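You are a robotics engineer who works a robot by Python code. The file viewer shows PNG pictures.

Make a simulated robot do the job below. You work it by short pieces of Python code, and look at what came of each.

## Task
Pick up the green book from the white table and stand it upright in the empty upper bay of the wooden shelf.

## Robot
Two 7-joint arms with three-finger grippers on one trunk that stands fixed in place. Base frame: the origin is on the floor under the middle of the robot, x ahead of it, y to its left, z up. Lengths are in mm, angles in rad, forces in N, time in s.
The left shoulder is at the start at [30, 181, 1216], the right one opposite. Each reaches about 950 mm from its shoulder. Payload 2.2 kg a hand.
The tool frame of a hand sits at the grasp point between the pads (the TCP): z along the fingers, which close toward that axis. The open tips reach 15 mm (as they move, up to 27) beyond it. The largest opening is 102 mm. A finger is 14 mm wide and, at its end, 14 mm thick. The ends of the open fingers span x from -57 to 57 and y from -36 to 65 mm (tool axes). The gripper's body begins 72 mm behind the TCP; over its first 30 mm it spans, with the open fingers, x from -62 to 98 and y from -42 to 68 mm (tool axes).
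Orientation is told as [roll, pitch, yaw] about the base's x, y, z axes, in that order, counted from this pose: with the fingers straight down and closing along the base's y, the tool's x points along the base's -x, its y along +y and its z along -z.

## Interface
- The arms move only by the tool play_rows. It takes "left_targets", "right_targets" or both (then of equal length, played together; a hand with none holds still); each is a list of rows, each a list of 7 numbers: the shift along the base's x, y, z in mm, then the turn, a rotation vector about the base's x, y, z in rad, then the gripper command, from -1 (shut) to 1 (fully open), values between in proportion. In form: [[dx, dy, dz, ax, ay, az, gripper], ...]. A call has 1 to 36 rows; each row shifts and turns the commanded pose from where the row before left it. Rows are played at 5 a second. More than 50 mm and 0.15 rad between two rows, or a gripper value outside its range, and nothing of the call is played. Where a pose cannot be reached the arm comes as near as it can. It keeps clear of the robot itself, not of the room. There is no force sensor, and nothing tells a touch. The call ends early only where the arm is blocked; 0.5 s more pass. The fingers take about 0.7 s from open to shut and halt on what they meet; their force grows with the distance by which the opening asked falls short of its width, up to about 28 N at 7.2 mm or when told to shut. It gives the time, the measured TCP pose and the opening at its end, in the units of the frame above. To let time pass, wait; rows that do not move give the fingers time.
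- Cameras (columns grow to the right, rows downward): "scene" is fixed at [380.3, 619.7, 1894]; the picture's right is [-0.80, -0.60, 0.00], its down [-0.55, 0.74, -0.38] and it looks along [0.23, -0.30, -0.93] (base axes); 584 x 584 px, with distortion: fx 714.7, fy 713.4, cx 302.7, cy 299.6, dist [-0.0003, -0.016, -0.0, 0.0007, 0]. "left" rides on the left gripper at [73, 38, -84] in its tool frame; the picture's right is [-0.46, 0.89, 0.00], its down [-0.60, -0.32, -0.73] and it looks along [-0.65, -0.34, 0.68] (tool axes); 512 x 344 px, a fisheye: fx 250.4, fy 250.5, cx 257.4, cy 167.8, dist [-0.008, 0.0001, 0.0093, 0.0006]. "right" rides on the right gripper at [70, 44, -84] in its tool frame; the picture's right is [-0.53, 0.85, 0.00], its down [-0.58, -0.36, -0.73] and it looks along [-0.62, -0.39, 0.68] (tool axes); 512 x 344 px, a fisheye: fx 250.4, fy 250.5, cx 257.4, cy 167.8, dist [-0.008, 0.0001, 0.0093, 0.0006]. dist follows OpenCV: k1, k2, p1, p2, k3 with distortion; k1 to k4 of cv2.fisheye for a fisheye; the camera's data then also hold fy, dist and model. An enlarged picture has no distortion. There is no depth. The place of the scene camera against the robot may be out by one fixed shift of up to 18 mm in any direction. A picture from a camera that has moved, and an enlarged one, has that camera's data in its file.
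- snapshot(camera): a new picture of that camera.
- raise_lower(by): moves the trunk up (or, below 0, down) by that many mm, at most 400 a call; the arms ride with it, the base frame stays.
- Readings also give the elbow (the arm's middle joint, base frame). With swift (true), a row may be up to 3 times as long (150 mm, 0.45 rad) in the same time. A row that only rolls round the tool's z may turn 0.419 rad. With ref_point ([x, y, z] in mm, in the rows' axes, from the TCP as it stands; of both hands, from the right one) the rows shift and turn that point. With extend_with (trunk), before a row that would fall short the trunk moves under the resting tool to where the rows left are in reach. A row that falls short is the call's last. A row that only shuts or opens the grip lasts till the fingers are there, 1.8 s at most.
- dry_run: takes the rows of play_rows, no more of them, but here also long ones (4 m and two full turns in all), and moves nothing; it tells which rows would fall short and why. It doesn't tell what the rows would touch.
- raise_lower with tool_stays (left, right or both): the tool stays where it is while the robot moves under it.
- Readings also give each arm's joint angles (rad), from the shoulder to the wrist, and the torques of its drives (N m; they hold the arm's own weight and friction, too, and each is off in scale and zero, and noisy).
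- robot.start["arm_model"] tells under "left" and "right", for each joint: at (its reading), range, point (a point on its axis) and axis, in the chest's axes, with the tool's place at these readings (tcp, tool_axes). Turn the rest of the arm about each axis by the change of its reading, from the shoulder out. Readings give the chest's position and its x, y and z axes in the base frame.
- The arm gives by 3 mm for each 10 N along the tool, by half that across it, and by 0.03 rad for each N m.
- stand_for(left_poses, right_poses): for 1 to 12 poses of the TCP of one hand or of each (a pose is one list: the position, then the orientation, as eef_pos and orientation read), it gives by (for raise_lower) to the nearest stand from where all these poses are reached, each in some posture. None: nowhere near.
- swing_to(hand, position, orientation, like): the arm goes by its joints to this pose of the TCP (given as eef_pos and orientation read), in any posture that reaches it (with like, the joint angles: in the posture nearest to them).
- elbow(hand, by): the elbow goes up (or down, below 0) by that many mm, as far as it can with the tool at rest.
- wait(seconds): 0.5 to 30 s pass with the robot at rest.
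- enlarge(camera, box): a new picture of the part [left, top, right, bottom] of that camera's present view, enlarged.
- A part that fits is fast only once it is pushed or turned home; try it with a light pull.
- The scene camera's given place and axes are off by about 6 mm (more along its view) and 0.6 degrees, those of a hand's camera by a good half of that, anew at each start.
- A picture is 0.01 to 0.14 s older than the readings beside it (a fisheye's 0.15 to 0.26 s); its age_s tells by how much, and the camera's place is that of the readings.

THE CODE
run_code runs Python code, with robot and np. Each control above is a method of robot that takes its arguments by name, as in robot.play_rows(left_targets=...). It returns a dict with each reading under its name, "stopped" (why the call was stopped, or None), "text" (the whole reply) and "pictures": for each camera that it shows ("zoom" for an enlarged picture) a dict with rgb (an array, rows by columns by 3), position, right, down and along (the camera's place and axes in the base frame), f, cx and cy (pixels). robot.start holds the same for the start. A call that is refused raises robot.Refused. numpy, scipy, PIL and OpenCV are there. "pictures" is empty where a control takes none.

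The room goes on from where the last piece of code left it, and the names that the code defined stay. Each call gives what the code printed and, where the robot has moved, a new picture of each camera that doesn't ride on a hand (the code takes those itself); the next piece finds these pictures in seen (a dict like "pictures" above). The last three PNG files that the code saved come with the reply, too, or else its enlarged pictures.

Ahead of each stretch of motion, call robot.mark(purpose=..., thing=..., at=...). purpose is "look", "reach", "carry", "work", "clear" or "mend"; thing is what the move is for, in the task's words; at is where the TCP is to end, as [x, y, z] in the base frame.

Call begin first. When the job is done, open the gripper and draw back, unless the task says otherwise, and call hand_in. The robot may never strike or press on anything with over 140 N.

Request:
begin()

```text
The code runs in /workdir/runs/start0.
time: 0.0
left_eef_pos: [357.5, 513.6, 1235.8]
left_orientation: [-0.001, 0.001, -0.002]
left_grip_width: 100.0
left_joint angles: [0.609, -0.016, 0.079, 1.681, -0.305, 1.206, -0.527]
left_joint torques: [-2.24, -12.66, -11.18, -8.29, -0.25, 0.15, 0.05]
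left_elbow: [69.5, 333.7, 1556.2]
right_eef_pos: [494.6, 11.8, 1251.0]
right_orientation: [0.0, 0.002, 0.0]
right_grip_width: 99.9
right_joint angles: [-0.531, 0.377, 0.241, 1.414, -0.312, 1.304, 0.642]
right_joint torques: [-5.83, -14.24, -14.66, -7.69, 0.0, -0.07, -0.1]
right_elbow: [211.8, -187.1, 1535.2]
trunk travel left (down, up): [-300.0, 240.0]
chest position: [2.6, 1.8, 1214.8]
chest axes: [[1.0, 0.0, -0.0024], [0.0, 1.0, -0.0015], [0.0024, 0.0015, 1.0]]
at 0 s; pictures: scene
```

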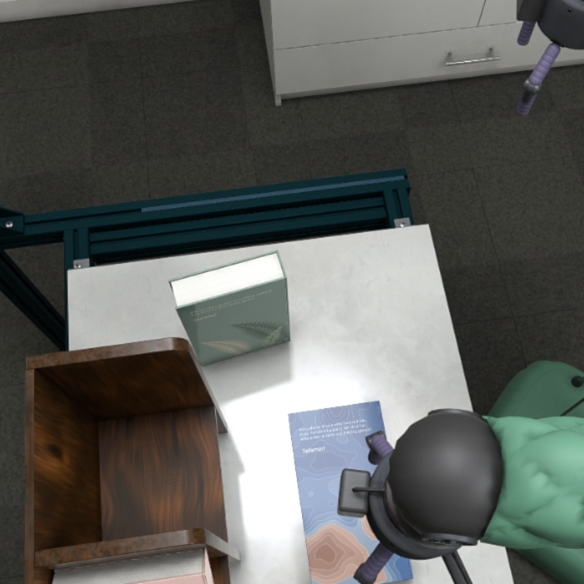

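```python
import numpy as np, cv2
from PIL import Image
print(robot.start.keys())
print(robot.start['arm_model'])
P={}
for c in ['scene','left','right']:
    r=robot.snapshot(camera=c)
    p=r['pictures'][c]; P[c]=p
    print(c,{k:v for k,v in p.items() if k!='rgb'})
    im=Image.fromarray(p['rgb']); im.resize((im.width*2,im.height*2),Image.LANCZOS).save(c+'0.png')
```

```text
dict_keys(['stopped', 'text', 'time', 'left_eef_pos', 'left_orientation', 'left_grip_width', 'left_joint angles', 'left_joint torques', 'left_elbow', 'right_eef_pos', 'right_orientation', 'right_grip_width', 'right_joint angles', 'right_joint torques', 'right_elbow', 'trunk travel left (down, up)', 'chest position', 'chest axes', 'pictures', 'arm_model'])
{'left': {'at': [0.6086, -0.01501, 0.07854, 1.68093, -0.30543, 1.20585, -0.52657], 'range': [[-2.25147, 2.25147], [-1.46608, 2.05949], [-0.45379, 1.65806], [0.03491, 2.56563], [-2.86234, 2.86234], [-2.00713, 2.00713], [-3.00197, 3.00197]], 'point': [[27.5, 122.2, -155.8], [27.1, 179.4, 1.7], [24.4, 241.8, 178.1], [64.9, 331.6, 341.8], [159.6, 399.9, 336.7], [349.8, 510.4, 253.8], [350.0, 510.6, 183.8]], 'axis': [[-0.0023, 0.3415, 0.9399], [-0.5711, 0.7711, -0.2816], [-0.5711, 0.7711, -0.2816], [-0.5711, 0.7711, -0.2816], [-0.809, -0.4702, 0.3529], [-0.5026, 0.8645, -0.0002], [-0.0038, -0.002, 1.0]], 'slides': [False, False, False, False, False, False, False], 'tcp': [350.6, 510.9, 25.3], 'tool_axes': [[-1.0, -0.0001, -0.0038], [-0.0001, 1.0, 0.002], [0.0038, 0.002, -1.0]]}, 'right': {'at': [-0.53006, 0.37769, 0.2412, 1.41337, -0.31189, 1.30306, 0.64263], 'range': [[-2.25147, 2.25147], [-1.46608, 2.05949], [-0.45379, 1.65806], [0.03491, 2.56563], [-2.86234, 2.86234], [-2.00713, 2.00713], [-3.00197, 3.00197]], 'point': [[27.5, -125.4, -156.1], [27.1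, -183.1, 1.1], [86.2, -210.2, 176.7], [206.3, -188.9, 323.7], [306.3, -128.6, 329.8], [488.0, 7.3, 268.6], [488.3, 7.5, 198.6]], 'axis': [[0.0023, 0.3443, -0.9389], [-0.5063, 0.81, 0.2958], [-0.5063, 0.81, 0.2958], [-0.5063, 0.81, 0.2958], [0.7731, 0.5783, -0.2605], [-0.5991, 0.8007, -0.0005], [0.0036, 0.0021, -1.0]], 'slides': [False, False, False, False, False, False, False], 'tcp': [488.8, 7.8, 40.1], 'tool_axes': [[-1.0, 0.0003, -0.0036], [0.0003, 1.0, 0.0021], [0.0036, 0.0021, -1.0]]}}
scene {'position': array([ 380.3,  619.7, 1894. ]), 'right': array([-0.8016, -0.5979,  0.    ]), 'down': array([-0.5532,  0.7416, -0.3796]), 'along': array([ 0.227 , -0.3043, -0.9251]), 'f': 714.7, 'cx': 302.7, 'cy': 299.6, 'fy': 713.4, 'dist': array([-0.0003, -0.016 , -0.    ,  0.0007,  0.    ]), 'model': 'radial', 'age_s': 0.106}
left {'position': array([ 281.8,  552.6, 1319.4]), 'right': array([4.650e-01, 8.853e-01, 4.000e-04]), 'down': array([ 0.6042, -0.3177,  0.7308]), 'along': array([ 0.6472, -0.3396, -0.6825]), 'f': 250.4, 'cx': 257.4, 'cy': 167.8, 'fy': 250.5, 'dist': array([-0.008 ,  0.0001,  0.0093,  0.0006]), 'model': 'fisheye', 'age_s': 0.229}
right {'position': array([ 424.6,   54.8, 1335.8]), 'right': array([ 0.534 ,  0.8454, -0.0011]), 'down': array([ 0.5786, -0.3645,  0.7297]), 'along': array([ 0.6164, -0.3903, -0.6838]), 'f': 250.4, 'cx': 257.4, 'cy': 167.8, 'fy': 250.5, 'dist': array([-0.008 ,  0.0001,  0.0093,  0.0006]), 'model': 'fisheye', 'age_s': 0.161}
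at 0 s; pictures: scene0.png, left0.png, right0.png
```

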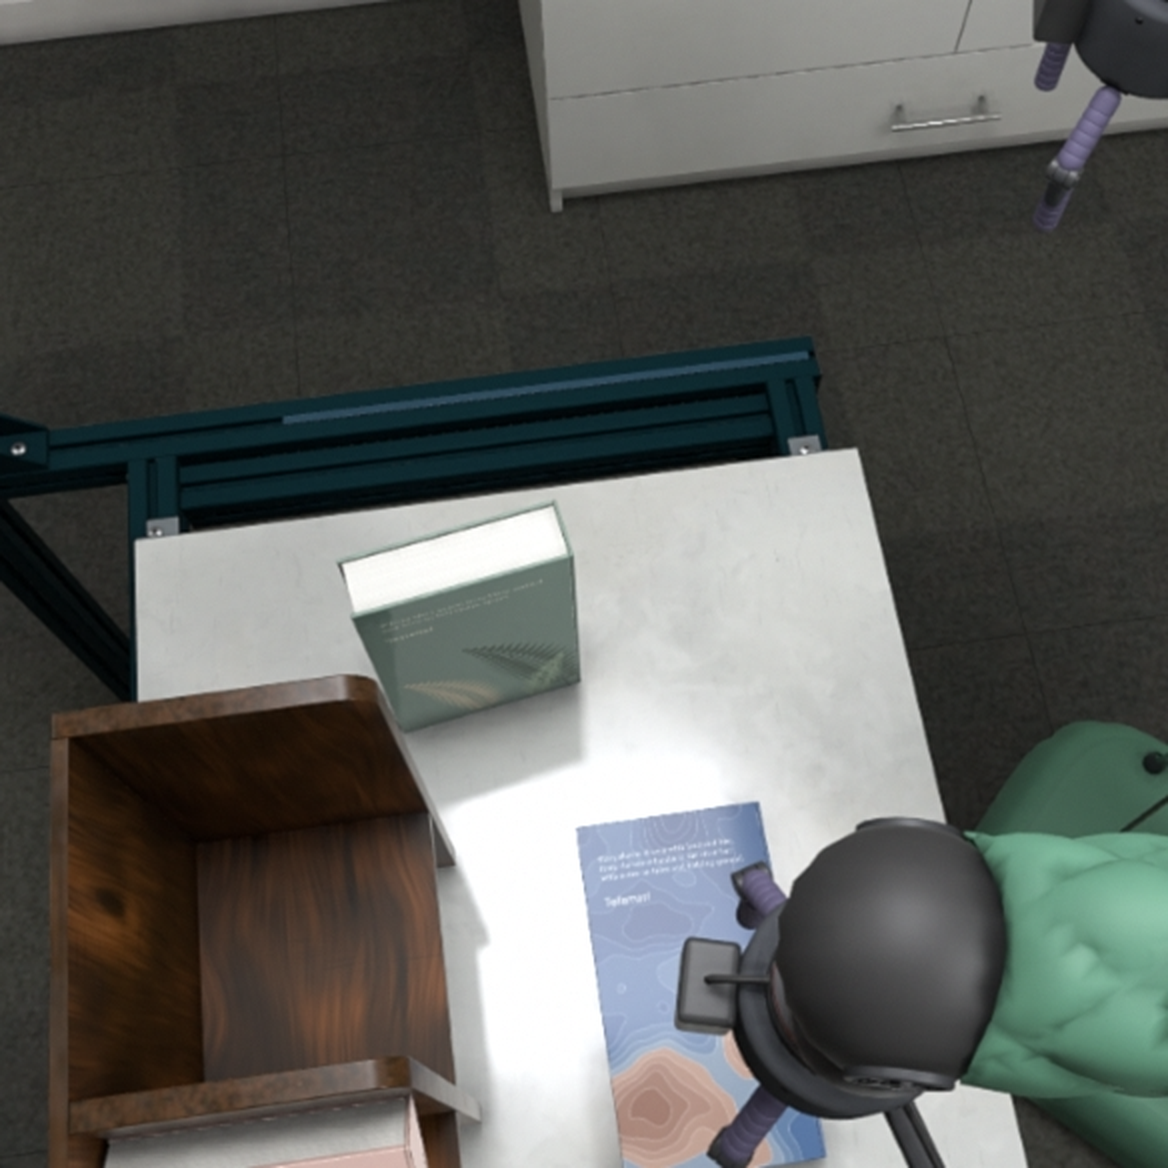

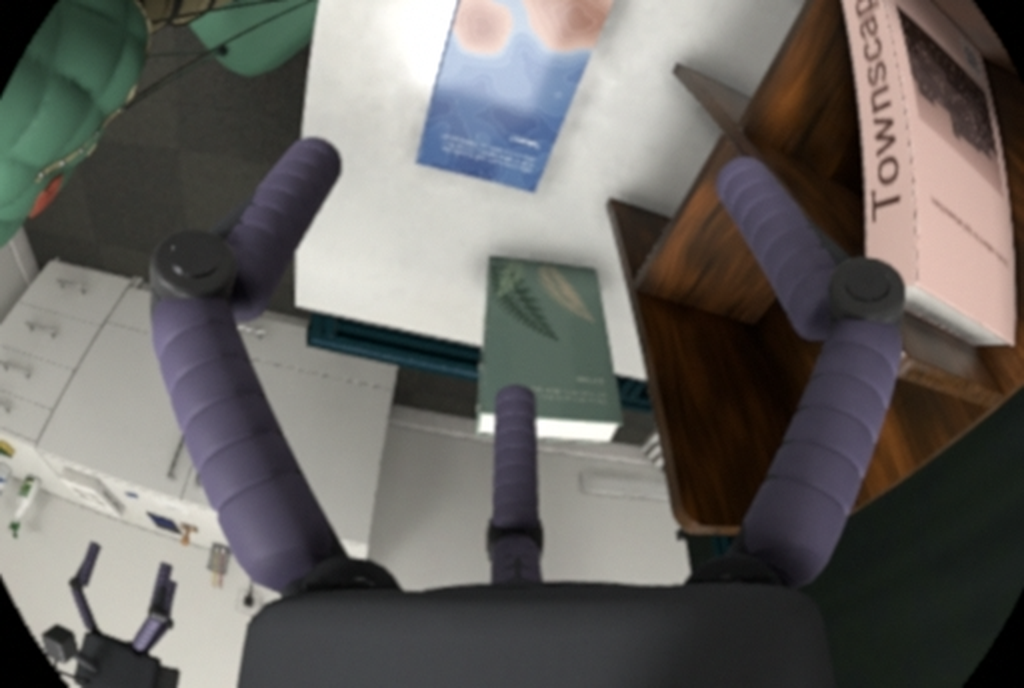

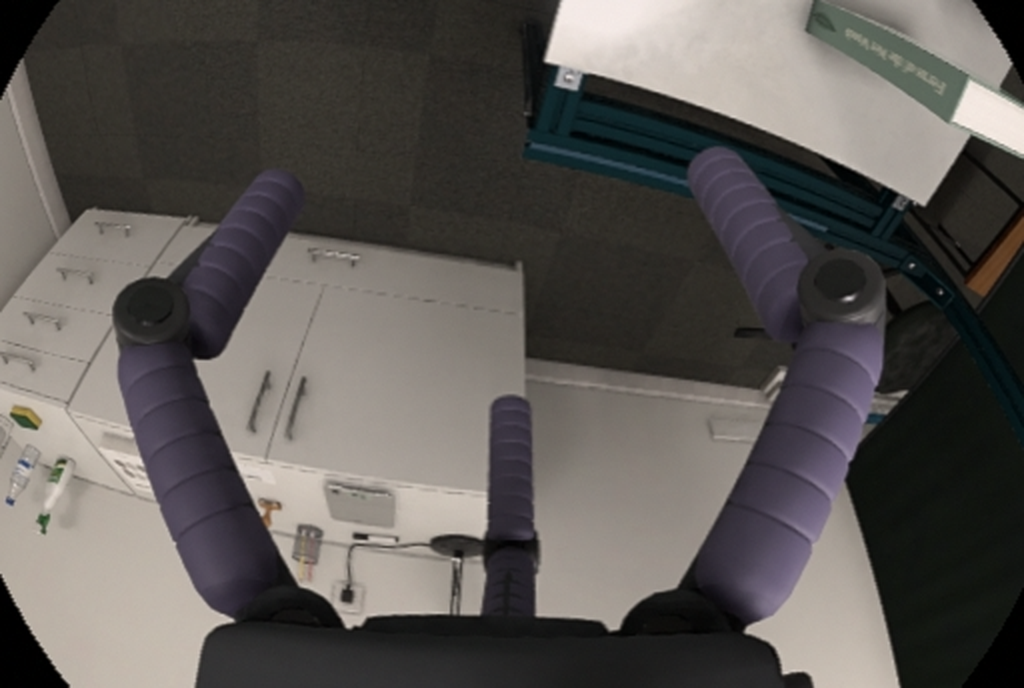

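```python
def ray(p,u,v):
    x=(u-p['cx'])/p['f']; y=(v-p['cy'])/p.get('fy',p['f'])
    m=p.get('model')
    if m=='fisheye':
        K=np.array([[p['f'],0,p['cx']],[0,p['fy'],p['cy']],[0,0,1.]])
        td=np.hypot(x,y); k=p['dist']; t=td
        for _ in range(30):
            t=td/(1+k[0]*t**2+k[1]*t**4+k[2]*t**6+k[3]*t**8)
        d=np.array([x/td*np.sin(t),y/td*np.sin(t),np.cos(t)])
    elif m=='radial':
        K=np.array([[p['f'],0,p['cx']],[0,p['fy'],p['cy']],[0,0,1.]])
        q=cv2.undistortPoints(np.array([[[u,v]]],float),K,np.array(p['dist'],float))[0,0]
        d=np.array([q[0],q[1],1.])
    else: d=np.array([x,y,1.])
    d=d[0]*np.array(p['right'])+d[1]*np.array(p['down'])+d[2]*np.array(p['along'])
    return np.array(p['position'],float),d/np.linalg.norm(d)
def proj(p,X):
    X=np.array(X,float)-p['position']
    c=np.array([X@p['right'],X@p['down'],X@p['along']])
    m=p.get('model')
    if m=='fisheye':
        r=np.hypot(c[0],c[1]); t=np.arctan2(r,c[2]); k=p['dist']
        td=t*(1+k[0]*t**2+k[1]*t**4+k[2]*t**6+k[3]*t**8)
        x,y=c[0]/r*td,c[1]/r*td
    else:
        x,y=c[0]/c[2],c[1]/c[2]
        if m=='radial':
            k=p['dist']; r2=x*x+y*y; s=1+k[0]*r2+k[1]*r2*r2+k[4]*r2**3
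            x,y=x*s+2*k[2]*x*y+k[3]*(r2+2*x*x), y*s+k[2]*(r2+2*y*y)+2*k[3]*x*y
    return np.array([x*p['f']+p['cx'],y*p.get('fy',p['f'])+p['cy']])
def tri(*obs):
    A=np.zeros((3,3));b=np.zeros(3);R=[]
    for p,u,v in obs:
        o,d=ray(p,u,v); M=np.eye(3)-np.outer(d,d); A+=M;b+=M@o;R.append((o,M))
    X=np.linalg.solve(A,b)
    return X.round(1),[round(float(np.linalg.norm(M@(X-o))),1) for o,M in R]
def onz(p,u,v,z):
    o,d=ray(p,u,v); return (o+d*(z-o[2])/d[2]).round(1)
Z={}
def zoom(name,cam,box):
    r=robot.enlarge(camera=cam,box=box); p=r['pictures']['zoom']; Z[name]=p
    Image.fromarray(p['rgb']).save(name+'.png'); print(name,p['rgb'].shape,{k:v for k,v in p.items() if k!='rgb'})
    return p
zoom('s_book','scene',[155,235,305,385])
zoom('l_book','left',[215,110,335,230])
zoom('r_book','right',[385,0,512,100])
```

```text
s_book (584, 584, 3) {'position': array([ 380.3,  619.7, 1894. ]), 'right': array([-0.8016, -0.5979,  0.    ]), 'down': array([-0.5532,  0.7416, -0.3796]), 'along': array([ 0.227 , -0.3043, -0.9251]), 'f': 2776.6, 'cx': 574.5, 'cy': 251.3, 'age_s': 0.106}
l_book (512, 512, 3) {'position': array([ 281.8,  552.6, 1319.4]), 'right': array([4.650e-01, 8.853e-01, 4.000e-04]), 'down': array([ 0.6042, -0.3177,  0.7308]), 'along': array([ 0.6472, -0.3396, -0.6825]), 'f': 1012.4, 'cx': 178.3, 'cy': 246.1, 'age_s': 0.229}
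r_book (512, 512, 3) {'position': array([ 424.6,   54.8, 1335.8]), 'right': array([ 0.534 ,  0.8454, -0.0011]), 'down': array([ 0.5786, -0.3645,  0.7297]), 'along': array([ 0.6164, -0.3903, -0.6838]), 'f': 278.5, 'cx': -85.5, 'cy': 597.1, 'age_s': 0.161}
at 0 s; pictures: s_book.png, l_book.png, r_book.png
```

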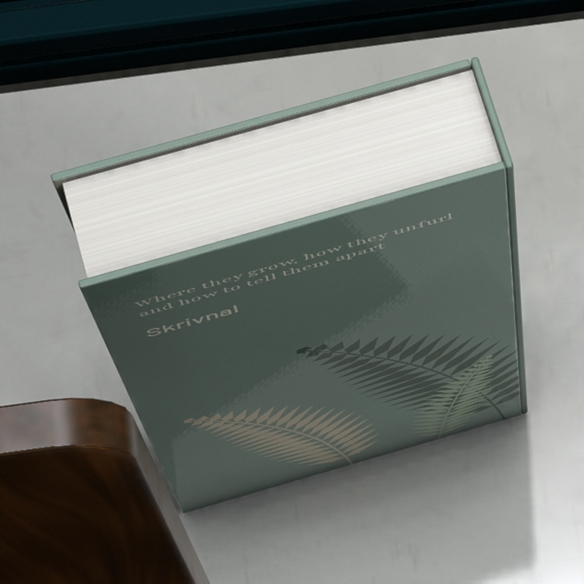

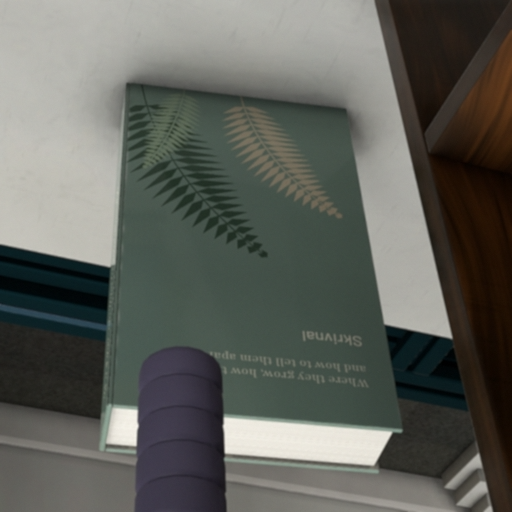

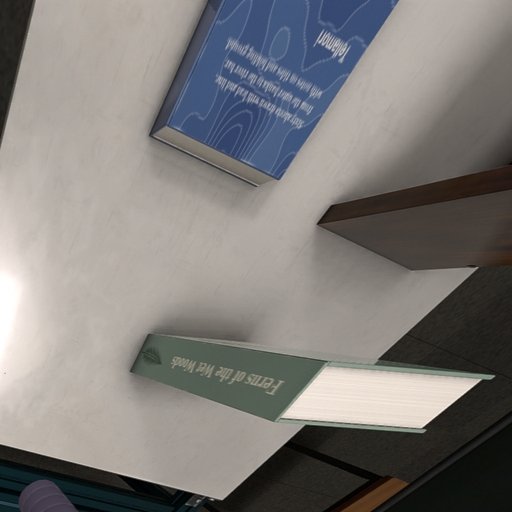

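```python
s,l,r=Z['s_book'],Z['l_book'],Z['r_book']
pts={'A':[(s,79,281),(l,402,431),(r,494,377)],'B':[(s,52,176),(l,378,470),(r,425,431)],'C':[(s,512,166),(l,104,404),(r,329,362)],'D':[(s,477,58),(l,100,449),(r,274,421)],'E':[(s,526,411),(l,127,83),(r,148,334)],'F':[(s,183,512),(l,346,109)]}
for k,o in pts.items():
    print(k,tri(*o), '| l+r', tri(*o[1:]) if len(o)>2 else '', '| s+l',tri(*o[:2]))
zoom('s_shelf','scene',[0,320,264,584])
zoom('l_shelf','left',[290,0,512,290])
zoom('l_shelf2','left',[290,10,420,140])
```

```text
A (array([ 720.3,  446.2, 1038.2]), [4.6, 3.5, 3.5]) | l+r (array([ 726.2,  448.3, 1035.9]), [0.1, 0.1]) | s+l (array([ 713.6,  448.7, 1044. ]), [2.5, 2.5])
B (array([ 753.2,  422.1, 1037.1]), [4.7, 3.3, 3.9]) | l+r (array([ 759.6,  423.9, 1034.8]), [0.5, 0.5]) | s+l (array([ 746.3,  424.9, 1042.3]), [2.4, 2.4])
C (array([ 631.7,  325.2, 1037. ]), [5.4, 2.3, 4.4]) | l+r (array([ 636.5,  325.4, 1035.4]), [0.9, 0.9]) | s+l (array([ 625.2,  329.6, 1043. ]), [2.2, 2.2])
D (array([ 666.8,  300.1, 1035.4]), [5.8, 3.8, 3.9]) | l+r (array([ 672.8,  300.7, 1033.1]), [0.1, 0.1]) | s+l (array([ 659.8,  305.3, 1042.3]), [3.2, 3.2])
E (array([632.3, 325.1, 779.7]), [5.8, 5.0, 2.7]) | l+r (array([637.4, 325.9, 775.5]), [1.8, 1.8]) | s+l (array([623.1, 332.7, 799.4]), [3.4, 3.4])
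F (array([708.1, 450.9, 801. ]), [2.2, 2.2]) | l+r  | s+l (array([708.1, 450.9, 801. ]), [2.2, 2.2])
s_shelf (584, 584, 3) {'position': array([ 380.3,  619.7, 1894. ]), 'right': array([-0.8016, -0.5979,  0.    ]), 'down': array([-0.5532,  0.7416, -0.3796]), 'along': array([ 0.227 , -0.3043, -0.9251]), 'f': 1573.4, 'cx': 668.8, 'cy': -45.0, 'age_s': 0.106}
l_shelf (512, 512, 3) {'position': array([ 281.8,  552.6, 1319.4]), 'right': array([4.650e-01, 8.853e-01, 4.000e-04]), 'down': array([ 0.6042, -0.3177,  0.7308]), 'along': array([ 0.6472, -0.3396, -0.6825]), 'f': 168.9, 'cx': 149.6, 'cy': 362.0, 'age_s': 0.229}
l_shelf2 (512, 512, 3) {'position': array([ 281.8,  552.6, 1319.4]), 'right': array([4.650e-01, 8.853e-01, 4.000e-04]), 'down': array([ 0.6042, -0.3177,  0.7308]), 'along': array([ 0.6472, -0.3396, -0.6825]), 'f': 653.4, 'cx': -86.1, 'cy': 582.4, 'age_s': 0.229}
at 0 s; pictures: s_shelf.png, l_shelf.png, l_shelf2.png
```

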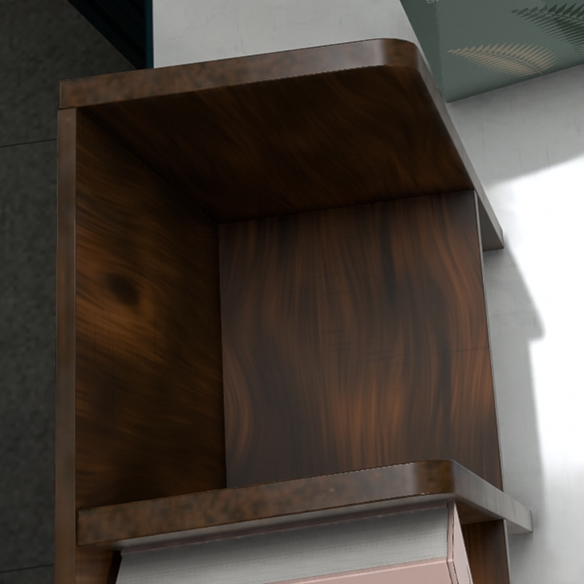

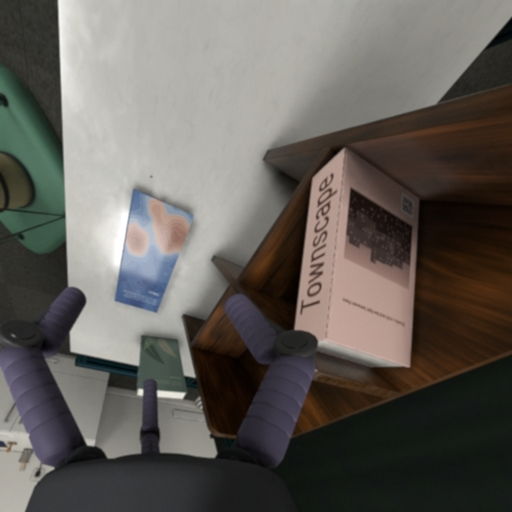

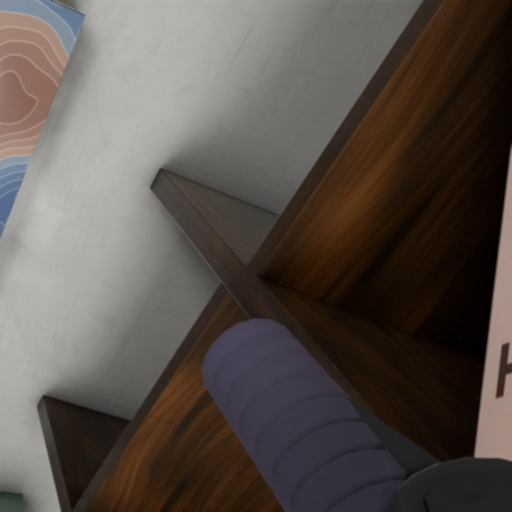

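```python
zoom('l_a','left',[295,90,375,170])
zoom('l_b','left',[310,200,400,290])
zoom('l_c','left',[420,130,512,230])
```

```text
l_a (512, 512, 3) {'position': array([ 281.8,  552.6, 1319.4]), 'right': array([4.650e-01, 8.853e-01, 4.000e-04]), 'down': array([ 0.6042, -0.3177,  0.7308]), 'along': array([ 0.6472, -0.3396, -0.6825]), 'f': 1360.6, 'cx': -206.4, 'cy': 486.9, 'age_s': 0.229}
l_b (512, 512, 3) {'position': array([ 281.8,  552.6, 1319.4]), 'right': array([4.650e-01, 8.853e-01, 4.000e-04]), 'down': array([ 0.6042, -0.3177,  0.7308]), 'along': array([ 0.6472, -0.3396, -0.6825]), 'f': 1032.4, 'cx': -221.6, 'cy': -126.0, 'age_s': 0.229}
l_c (512, 512, 3) {'position': array([ 281.8,  552.6, 1319.4]), 'right': array([4.650e-01, 8.853e-01, 4.000e-04]), 'down': array([ 0.6042, -0.3177,  0.7308]), 'along': array([ 0.6472, -0.3396, -0.6825]), 'f': 568.2, 'cx': -433.7, 'cy': 209.1, 'age_s': 0.229}
at 0 s; pictures: l_a.png, l_b.png, l_c.png
```

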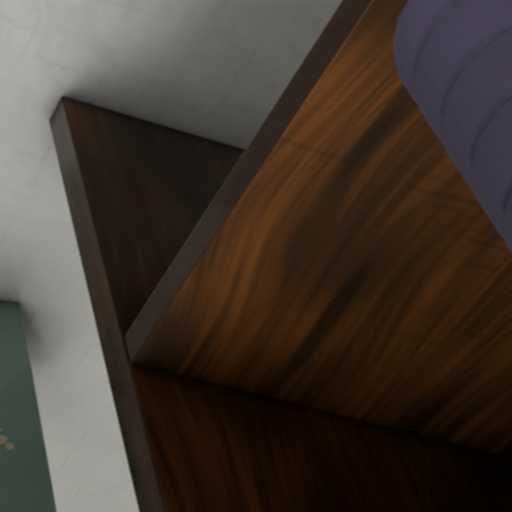

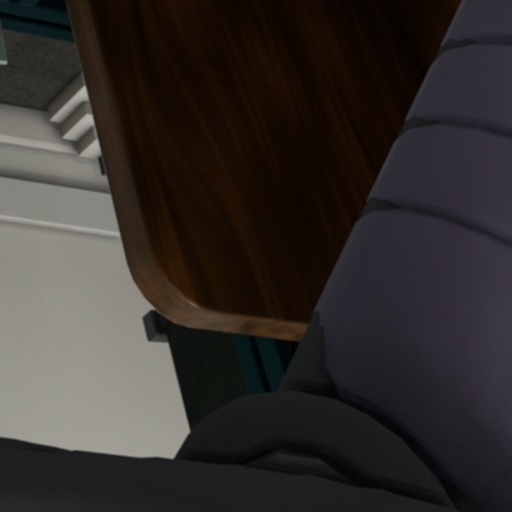

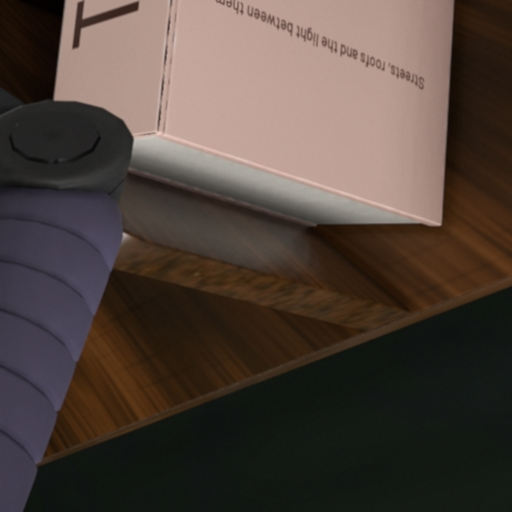

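```python
zoom('s_a','scene',[150,330,260,440])
zoom('s_b','scene',[160,484,260,584])
zoom('s_c','scene',[270,384,470,584])
```

```text
s_a (584, 584, 3) {'position': array([ 380.3,  619.7, 1894. ]), 'right': array([-0.8016, -0.5979,  0.    ]), 'down': array([-0.5532,  0.7416, -0.3796]), 'along': array([ 0.227 , -0.3043, -0.9251]), 'f': 3785.0, 'cx': 809.7, 'cy': -161.3, 'age_s': 0.106}
s_b (584, 584, 3) {'position': array([ 380.3,  619.7, 1894. ]), 'right': array([-0.8016, -0.5979,  0.    ]), 'down': array([-0.5532,  0.7416, -0.3796]), 'along': array([ 0.227 , -0.3043, -0.9251]), 'f': 4156.8, 'cx': 831.9, 'cy': -1074.7, 'age_s': 0.106}
s_c (584, 584, 3) {'position': array([ 380.3,  619.7, 1894. ]), 'right': array([-0.8016, -0.5979,  0.    ]), 'down': array([-0.5532,  0.7416, -0.3796]), 'along': array([ 0.227 , -0.3043, -0.9251]), 'f': 2081.1, 'cx': 96.1, 'cy': -246.2, 'age_s': 0.106}
at 0 s; pictures: s_a.png, s_b.png, s_c.png
```

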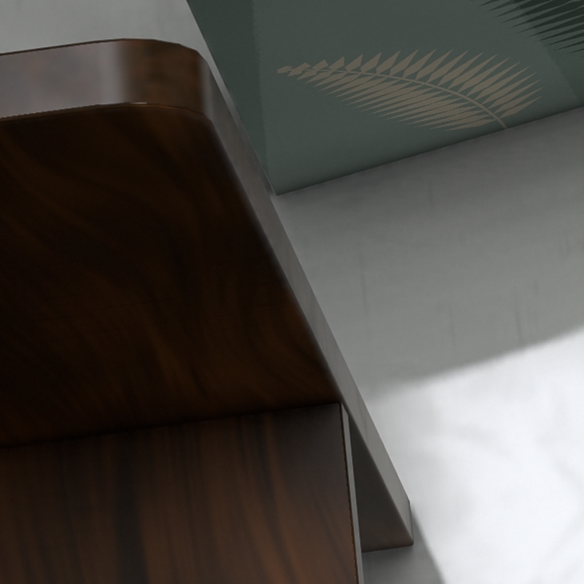

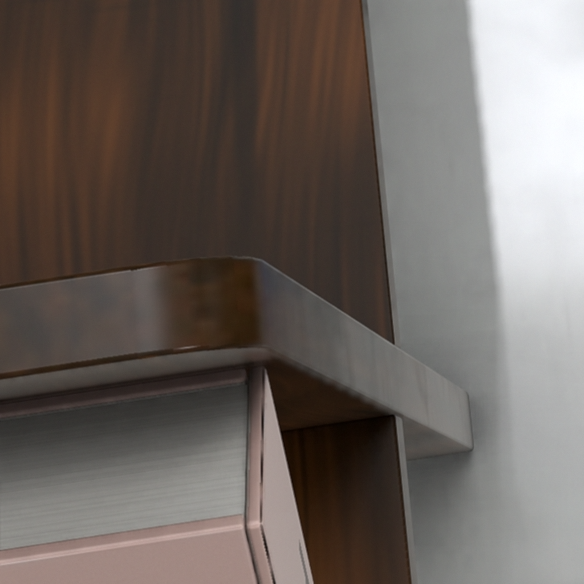

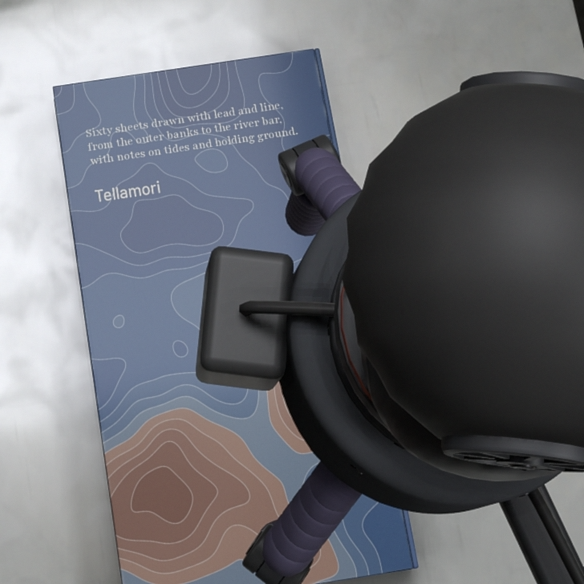

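```python
zoom('l_d','left',[130,0,330,200])
zoom('r_d','right',[255,0,385,110])
zoom('r_e','right',[400,0,512,180])
```

```text
l_d (512, 512, 3) {'position': array([ 281.8,  552.6, 1319.4]), 'right': array([4.650e-01, 8.853e-01, 4.000e-04]), 'down': array([ 0.6042, -0.3177,  0.7308]), 'along': array([ 0.6472, -0.3396, -0.6825]), 'f': 494.2, 'cx': 335.4, 'cy': 441.5, 'age_s': 0.229}
r_d (512, 512, 3) {'position': array([ 424.6,   54.8, 1335.8]), 'right': array([ 0.534 ,  0.8454, -0.0011]), 'down': array([ 0.5786, -0.3645,  0.7297]), 'along': array([ 0.6164, -0.3903, -0.6838]), 'f': 740.1, 'cx': 8.2, 'cy': 673.8, 'age_s': 0.161}
r_e (512, 512, 3) {'position': array([ 424.6,   54.8, 1335.8]), 'right': array([ 0.534 ,  0.8454, -0.0011]), 'down': array([ 0.5786, -0.3645,  0.7297]), 'along': array([ 0.6164, -0.3903, -0.6838]), 'f': 230.5, 'cx': 17.5, 'cy': 494.1, 'age_s': 0.161}
at 0 s; pictures: l_d.png, r_d.png, r_e.png
```

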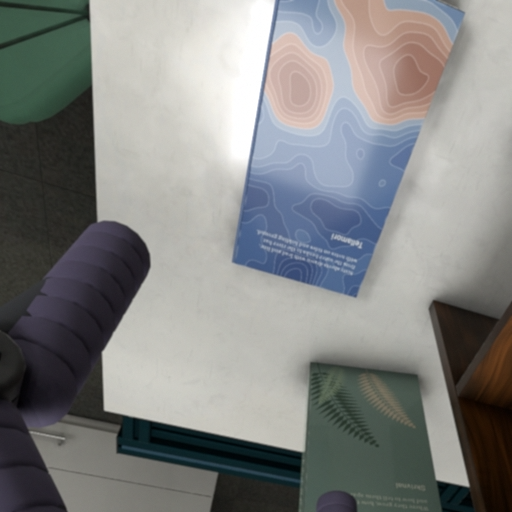

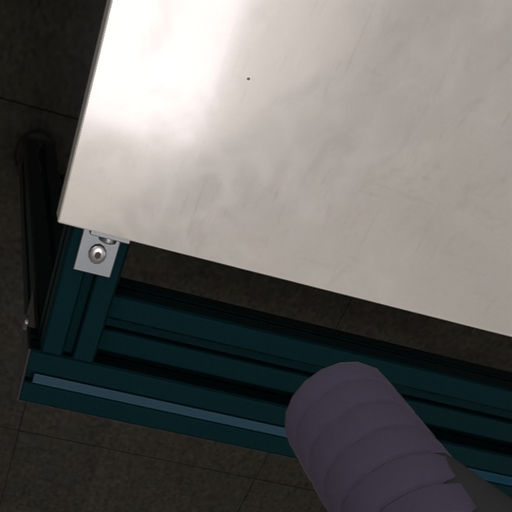

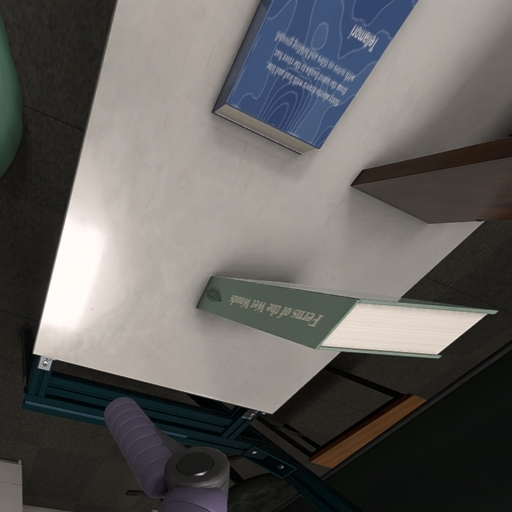

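```python
from scipy.optimize import least_squares
from scipy.spatial.transform import Rotation as Rot
Z['scene']=P['scene']
camof=lambda n: n[0]
OBS={'A':[('s_book',79,281),('l_book',402,431),('r_book',494,377)],'B':[('s_book',52,176),('l_book',378,470),('r_book',425,431)],'C':[('s_book',512,166),('l_book',104,404),('r_book',329,362)],'D':[('s_book',477,58),('l_book',100,449),('r_book',274,421)],'E':[('s_book',526,411),('l_book',127,83),('r_book',148,334)],'F':[('s_book',183,512),('l_book',346,109)],
'T1':[('scene',429,224.3),('l_d',105,411),('r_d',57,221)],'T2':[('scene',67.3,270),('r_book',222,499)],
'BB1':[('s_c',53,87),('l_d',357,296),('r_book',278,180)],'BB2':[('s_c',319,48),('l_d',233,262),('r_book',166,123)],
'S1':[('s_a',412,544),('l_a',64,97),('r_book',331,205)],'S2':[('s_a',410,500),('l_a',50,122),('r_book',317,224)],
'S3':[('s_a',341,403),('l_a',132,362)],'V1':[('s_b',472,449),('l_shelf2',161,168)],'V2':[('s_b',468,393),('l_shelf2',151,187)]}
def corr(p,c):
    q=dict(p); R=Rot.from_rotvec(c[3:]).as_matrix()
    q['position']=np.array(p['position'])+c[:3]
    for k in('right','down','along'): q[k]=R@np.array(p[k])
    return q
names=list(OBS)
def res(x,show=False):
    C={'s':x[0:6],'l':x[6:12],'r':x[12:18]}; X=dict(zip(names,x[18:].reshape(-1,3)))
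    out=[]
    for n in names:
        for z,u,v in OBS[n]:
            p=corr(Z[z],C[z[0]]); o,d=ray(p,u,v); w=X[n]-o; e=w-d*(w@d); out+=list(e/0.8)
            if show: print(n,z,np.linalg.norm(e).round(1),end='; ')
    out+=list(C['s'][:3]/10)+list(C['s'][3:]/0.008)
    for k in 'lr': out+=list(C[k][:3]/2.5)+list(C[k][3:]/0.006)
    tz=[X[k][2] for k in('E','F','T1','T2','S1','S2','V1','V2')]
    out+=list((np.array(tz)-np.mean(tz))/1.0)
    tz=[X[k][2] for k in 'ABCD']; out+=list((np.array(tz)-np.mean(tz))/1.0)
    out+=list((X['A']-X['F'])[:2]/1)+list((X['C']-X['E'])[:2]/1)
    return np.array(out)
x0=np.concatenate([np.zeros(18)]+[tri(*[(Z[z],u,v) for z,u,v in OBS[n]])[0] for n in names])
sol=least_squares(res,x0,x_scale='jac'); res(sol.x,True); print()
CC={'s':sol.x[0:6],'l':sol.x[6:12],'r':sol.x[12:18]}; print({k:v.round(4) for k,v in CC.items()})
X=dict(zip(names,sol.x[18:].reshape(-1,3)))
for k,v in X.items(): print(k,v.round(1))
ZC={k:corr(v,CC[k[0]]) for k,v in Z.items()}
```

```text
A s_book 0.6; A l_book 0.3; A r_book 0.3; B s_book 0.3; B l_book 0.7; B r_book 0.4; C s_book 1.0; C l_book 1.3; C r_book 0.7; D s_book 0.3; D l_book 0.2; D r_book 0.5; E s_book 0.4; E l_book 0.3; E r_book 0.4; F s_book 0.4; F l_book 0.6; T1 scene 0.8; T1 l_d 0.9; T1 r_d 0.4; T2 scene 0.8; T2 r_book 0.9; BB1 s_c 0.6; BB1 l_d 0.6; BB1 r_book 0.0; BB2 s_c 0.6; BB2 l_d 0.7; BB2 r_book 0.4; S1 s_a 0.2; S1 l_a 0.2; S1 r_book 0.2; S2 s_a 0.6; S2 l_a 0.1; S2 r_book 0.6; S3 s_a 0.1; S3 l_a 0.1; V1 s_b 0.2; V1 l_shelf2 0.3; V2 s_b 0.5; V2 l_shelf2 0.5; 
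{'s': array([ 4.0820e+00,  1.8926e+00,  7.5398e+00, -1.0000e-03, -4.6000e-03,
        3.5000e-03]), 'l': array([ 4.0000e-04, -8.6020e-01,  2.5913e+00, -6.1000e-03,  1.5000e-03,
        1.2000e-03]), 'r': array([-2.5550e-01,  7.4180e-01, -3.0626e+00,  6.0000e-04, -8.5000e-03,
       -3.0000e-03])}
A [ 727.8  445.5 1037.3]
B [ 761.   421.4 1036.7]
C [ 637.9  323.2 1037.1]
D [ 672.9  298.3 1036.3]
E [638.5 323.  780. ]
F [727.3 445.4 779.7]
T1 [574.8   1.1 780.3]
T2 [1025.5  452.2  779.8]
BB1 [562.6 429.1 806.3]
BB2 [461.  326.7 807.9]
S1 [624.9 504.7 780. ]
S2 [634.1 495.  780.3]
S3 [623.5 506.3 959.1]
V1 [488.4 641.3 780.1]
V2 [497.5 631.8 780.2]
at 0 s; pictures: none, as the robot has not moved
```

```python
def onplane(p,u,v,X0,n):
    o,d=ray(p,u,v); return (o+d*((np.array(X0)-o)@n)/(d@n)).round(1)
w=(X['V2']-X['S1']); w[2]=0; print(np.linalg.norm(w)); w/=np.linalg.norm(w)
dd=np.array([w[1],-w[0],0]); print(w,dd,np.degrees(np.arctan2(dd[1],dd[0])))
O=X['S1'].copy(); O[2]=0
sh=lambda Q: np.array([(Q-O)@dd,(Q-O)@w,Q[2]]).round(1)
s=ZC['s_shelf']
print('floor back corner',sh(onz(s,218,223,959)), sh(onz(s,226,487,959)), 'front', sh(onz(s,474,190,959)), sh(onz(s,500,488,959)))
print('side wall inner top', sh(onplane(s,76,107,O,w)), sh(onplane(s,380,66,O,w)))
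print('divider top', sh(onplane(s,78,511,X['V2'],w)), sh(onplane(s,420,461,X['V2'],w)), sh(onplane(s,78,545,X['V1'],w)), sh(onplane(s,420,494,X['V1'],w)))
l=ZC['l_b']
print('side wall top by left', sh(onplane(l,210,309,O,w)), sh(onplane(l,310,323,O,w)), sh(onplane(l,150,250,O,w)))
for k in X: print(k, sh(X[k]))
l=ZC['l_shelf']
print('far side', sh(onz(l,268,150,780)), sh(onz(l,264,159,780)))
am=robot.start['arm_model']
```

```text
179.97782025415574
[-0.70797967  0.70623281  0.        ] [0.70623281 0.70797967 0.        ] 45.070772899255424
floor back corner [1.559e+02 6.000e-01 9.590e+02] [156.3 154.1 959. ] front [3.00e-01 2.40e+00 9.59e+02] [  1.9 176.7 959. ]
side wall inner top [ 158.2   -0.  1197.6] [  16.3    0.  1197.2]
divider top [ 156.6  179.9 1198.9] [  12.5  180.  1195.3] [ 158.4  193.1 1193.9] [  14.   193.1 1192.4]
side wall top by left [  18.5    0.  1199.9] [  55.7   -0.  1200.1] [   1.6   -0.  1183.2]
A [  30.8 -114.7 1037.3]
B [  37.2 -155.2 1036.7]
C [-119.3 -137.4 1037.1]
D [-112.2 -179.8 1036.3]
E [-119.  -137.9  780. ]
F [  30.3 -114.4  779.7]
T1 [-391.9 -320.2  780.3]
T2 [ 245.8 -320.7  779.8]
BB1 [-97.5  -9.3 806.3]
BB2 [-241.8   -9.7  807.9]
S1 [  0.   0. 780.]
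S2 [-4.000e-01 -1.340e+01  7.803e+02]
S3 [2.000e-01 2.100e+00 9.591e+02]
V1 [3.000e-01 1.931e+02 7.801e+02]
V2 [ -0.  180.  780.2]
far side [  1.8 385.4 780. ] [  3.1 373.8 780. ]
at 0 s; pictures: none, as the robot has not moved
```

```python
def Rof(o):
    return Rot.from_euler('xyz',o).as_matrix()@np.diag([-1.,1,-1])
def ori(R): return Rot.from_matrix(R@np.diag([-1.,1,-1])).as_euler('xyz')
T0=np.array(robot.start['left_eef_pos']); R0=Rof(robot.start['left_orientation'])
def toolcam(p,T,R,ang=0):
    q=dict(p); Q=Rot.from_euler('z',ang,degrees=True).as_matrix()@R.T
    q['position']=Q@(np.array(p['position'])-T)
    for k in('right','down','along'): q[k]=Q@np.array(p[k])
    return q
# fingers at 90 (pic right), -30 (pic left), 210 (pic middle); turn all on to the 90 finger
c1,c2,c3=[toolcam(P['left'],T0,R0,a) for a in(0,120,-120)]
print('tip',tri((c1,371,90),(c2,160,79),(c3,257.5,201.5)))
print('knuckle',tri((c1,428,152),(c2,100,140),(c3,257.5,268)))
print('base',tri((c1,390,280),(c2,150,287)))
zoom('l_rh','left',[10,260,100,344]); zoom('s_rh','scene',[474,0,584,130])
def pose(az,tilt,roll):
    f=np.array([np.cos(az),np.sin(az),0]); z=f*np.sin(tilt)-np.array([0,0,1])*np.cos(tilt)
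    y=np.array([-f[1],f[0],0]); x=np.cross(y,z)
    return np.column_stack([x,y,z])@Rot.from_euler('z',roll).as_matrix()
bu=(X['A']+X['B']-X['C']-X['D']); bu[2]=0; bu/=np.linalg.norm(bu); azb=np.arctan2(bu[1],bu[0]); azs=np.arctan2(dd[1],dd[0])
print('az',np.degrees(azb))
sp=(X['C']+X['D'])/2
for t in (0,15,25,35,45):
    g=sp+bu*55-[0,0,36]; pl=O+dd*55+w*90+[0,0,959+257-36]
    print(t,robot.stand_for(left_poses=[list(g)+list(ori(pose(azb,np.radians(t),0))),list(pl)+list(ori(pose(azs,np.radians(t),0)))])['text'])
```

```text
tip (array([-0.2, 61.8, 22.4]), [2.1, 4.1, 2.8])
knuckle (array([  0.9,  68.8, -26.2]), [1.7, 2.8, 1.7])
base (array([ -1.2,  39.2, -66.8]), [3.0, 3.0])
l_rh (512, 512, 3) {'position': array([ 281.8,  552.6, 1319.4]), 'right': array([4.650e-01, 8.853e-01, 4.000e-04]), 'down': array([ 0.6042, -0.3177,  0.7308]), 'along': array([ 0.6472, -0.3396, -0.6825]), 'f': 302.6, 'cx': 648.8, 'cy': -137.2, 'age_s': 0.229}
s_rh (584, 584, 3) {'position': array([ 380.3,  619.7, 1894. ]), 'right': array([-0.8016, -0.5979,  0.    ]), 'down': array([-0.5532,  0.7416, -0.3796]), 'along': array([ 0.227 , -0.3043, -0.9251]), 'f': 3194.1, 'cx': -719.8, 'cy': 1343.1, 'age_s': 0.106}
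az 54.050208638593844
0 by: None
15 by: 100.0
25 by: 100.0
35 by: 0.0
45 by: 0.0
at 0 s; pictures: scene, l_rh.png, s_rh.png
```

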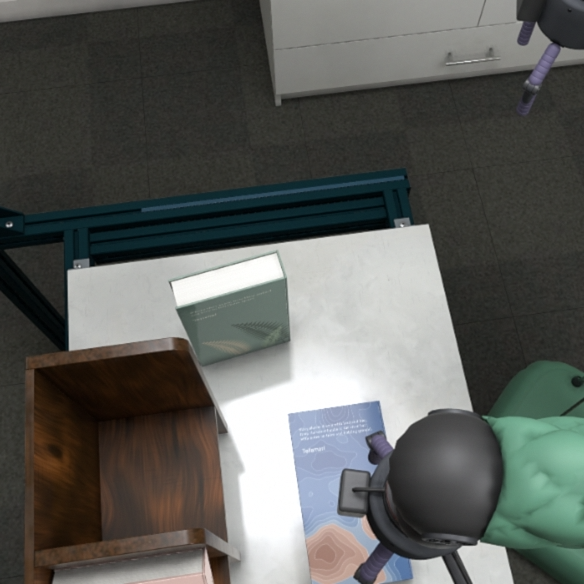

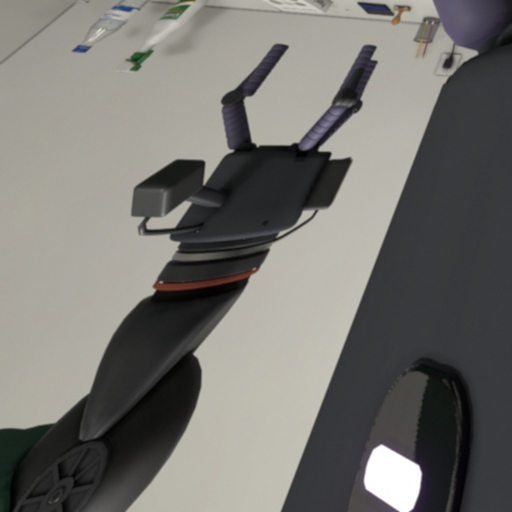

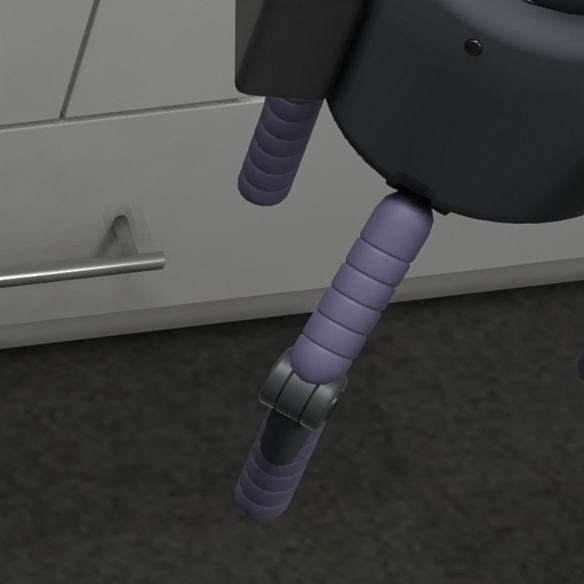

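```python
from scipy.interpolate import CubicSpline, PchipInterpolator
TH=np.radians(35); UP=np.array([0,0,1.])
Rg=pose(azb,TH,0); Rp=pose(azs,TH,0)
GU,GH=55,29
g=sp+bu*GU-UP*GH-Rg[:,1]*10.5
pre=g-Rg[:,2]*105
def S(d,ww,z): return O+dd*d+w*ww+UP*z
def rows_from(poses,p0,Rr0,grip):
    rows=[];p,R=p0,Rr0
    for i,(q,Q) in enumerate(poses):
        gg=grip[i] if hasattr(grip,'__len__') else grip
        rows.append([float(a) for a in list(q-p)+list(Rot.from_matrix(Q@R.T).as_rotvec())+[gg]]); p,R=q,Q
    return rows
def ease(n):
    t=np.arange(1,n+1)/n; return 0.5*(0.5-0.5*np.cos(np.pi*t))+0.5*(3*t**2-2*t**3)
def slerp(Ra,Rb,s): return Rot.from_rotvec(Rot.from_matrix(Rb@Ra.T).as_rotvec()*s).as_matrix()@Ra
def bez(ctrl,s):
    c=[np.array(a,float) for a in ctrl]
    while len(c)>1: c=[a*(1-s)+b*s for a,b in zip(c[:-1],c[1:])]
    return c[0]
def bezpath(ctrl,Ra,Rb,n):
    ss=np.linspace(0,1,400); pts=np.array([bez(ctrl,s) for s in ss]); L=np.r_[0,np.cumsum(np.linalg.norm(np.diff(pts,axis=0),axis=1))]
    return [(bez(ctrl,np.interp(e*L[-1],L,ss)),slerp(Ra,Rb,e)) for e in ease(n)]
path1=bezpath([T0,pre-Rg[:,2]*60,pre],R0,Rg,15)
rows1=rows_from(path1,T0,R0,1.0)
print(np.abs([np.linalg.norm(r[:3]) for r in rows1]).max(),max(np.linalg.norm(r[3:6]) for r in rows1))
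print('g',g,sh(g),'pre',pre,sh(pre))
zp=959+257-GH
full=[(pre,Rg),(g,Rg),(g+UP*60,Rg),(S(-125,-100,zp+25),Rp),(S(-125,80,zp+25),Rp),(S(55,80,zp+25),Rp),(S(55,80,zp),Rp),(S(55,80,zp)-Rp[:,2]*130,Rp)]
print(robot.dry_run(left_targets=rows_from(full,T0,R0,1.0))['text'])
print(robot.dry_run(left_targets=rows1)['text'])
```

```text
41.63588171532592 0.11380225854756132
g [ 696.20241935  349.10384666 1007.67557063] [ -59.8 -160.4 1007.7] pre [ 660.84545372  300.34937054 1093.68653528] [-119.3 -169.8 1093.7]
every row is in reach
every row is in reach
at 0 s; pictures: scene
```

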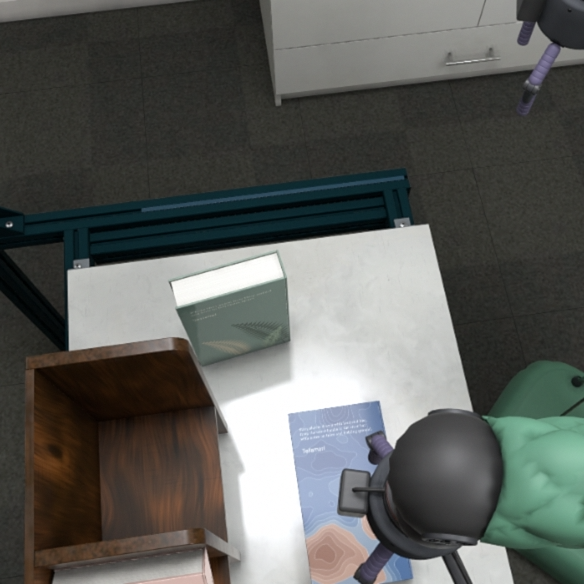

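```python
robot.mark(purpose='reach',thing='green book',at=[float(a) for a in g])
r1=robot.play_rows(left_targets=rows1); print(r1['text'])
cmd=(pre.copy(),Rg.copy())
print('want',pre,ori(Rg))
zoom('l1','left',[130,20,390,280])
p=robot.snapshot(camera='left')['pictures']['left']; Z['l1f']=p
im=Image.fromarray(p['rgb']); im.resize((1024,688),Image.LANCZOS).save('l1f.png')
```

```text
time: 4.2
left_eef_pos: [659.6, 300.1, 1093.9]
left_orientation: [0.001, -0.607, 0.948]
left_grip_width: 100.0
left_joint angles: [-0.023, 0.461, 0.449, 1.325, -1.199, 0.892, 1.707]
left_joint torques: [-6.8, -18.42, -13.81, -7.4, -0.83, 0.33, 0.0]
left_elbow: [288.0, 260.2, 1454.3]
right_eef_pos: [494.1, 11.6, 1251.0]
right_orientation: [-0.001, 0.002, 0.0]
right_grip_width: 99.9
right_joint angles: [-0.534, 0.375, 0.243, 1.415, -0.312, 1.304, 0.646]
right_joint torques: [-5.87, -14.15, -14.66, -8.07, 0.08, -0.07, -0.07]
right_elbow: [209.8, -186.0, 1540.4]
left joints allow a turn about the tool's z of: [4.712, -1.396]
trunk travel left (down, up): [-300.0, 240.0]
chest position: [3.2, 0.9, 1214.7]
chest axes: [[1.0, 0.0, -0.0032], [0.0, 1.0, -0.0007], [0.0032, 0.0007, 1.0]]
want [ 660.84545372  300.34937054 1093.68653528] [-5.55111512e-17 -6.10865238e-01  9.43354102e-01]
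l1 (512, 512, 3) {'position': array([ 564.6,  233.9, 1121.8]), 'right': array([-0.4967,  0.8256,  0.2677]), 'down': array([ 0.3046, -0.123 ,  0.9445]), 'along': array([ 0.8126,  0.5507, -0.1904]), 'f': 385.4, 'cx': 249.3, 'cy': 298.0, 'age_s': 0.235}
at 4 s; pictures: scene, l1.png, l1f.png
```

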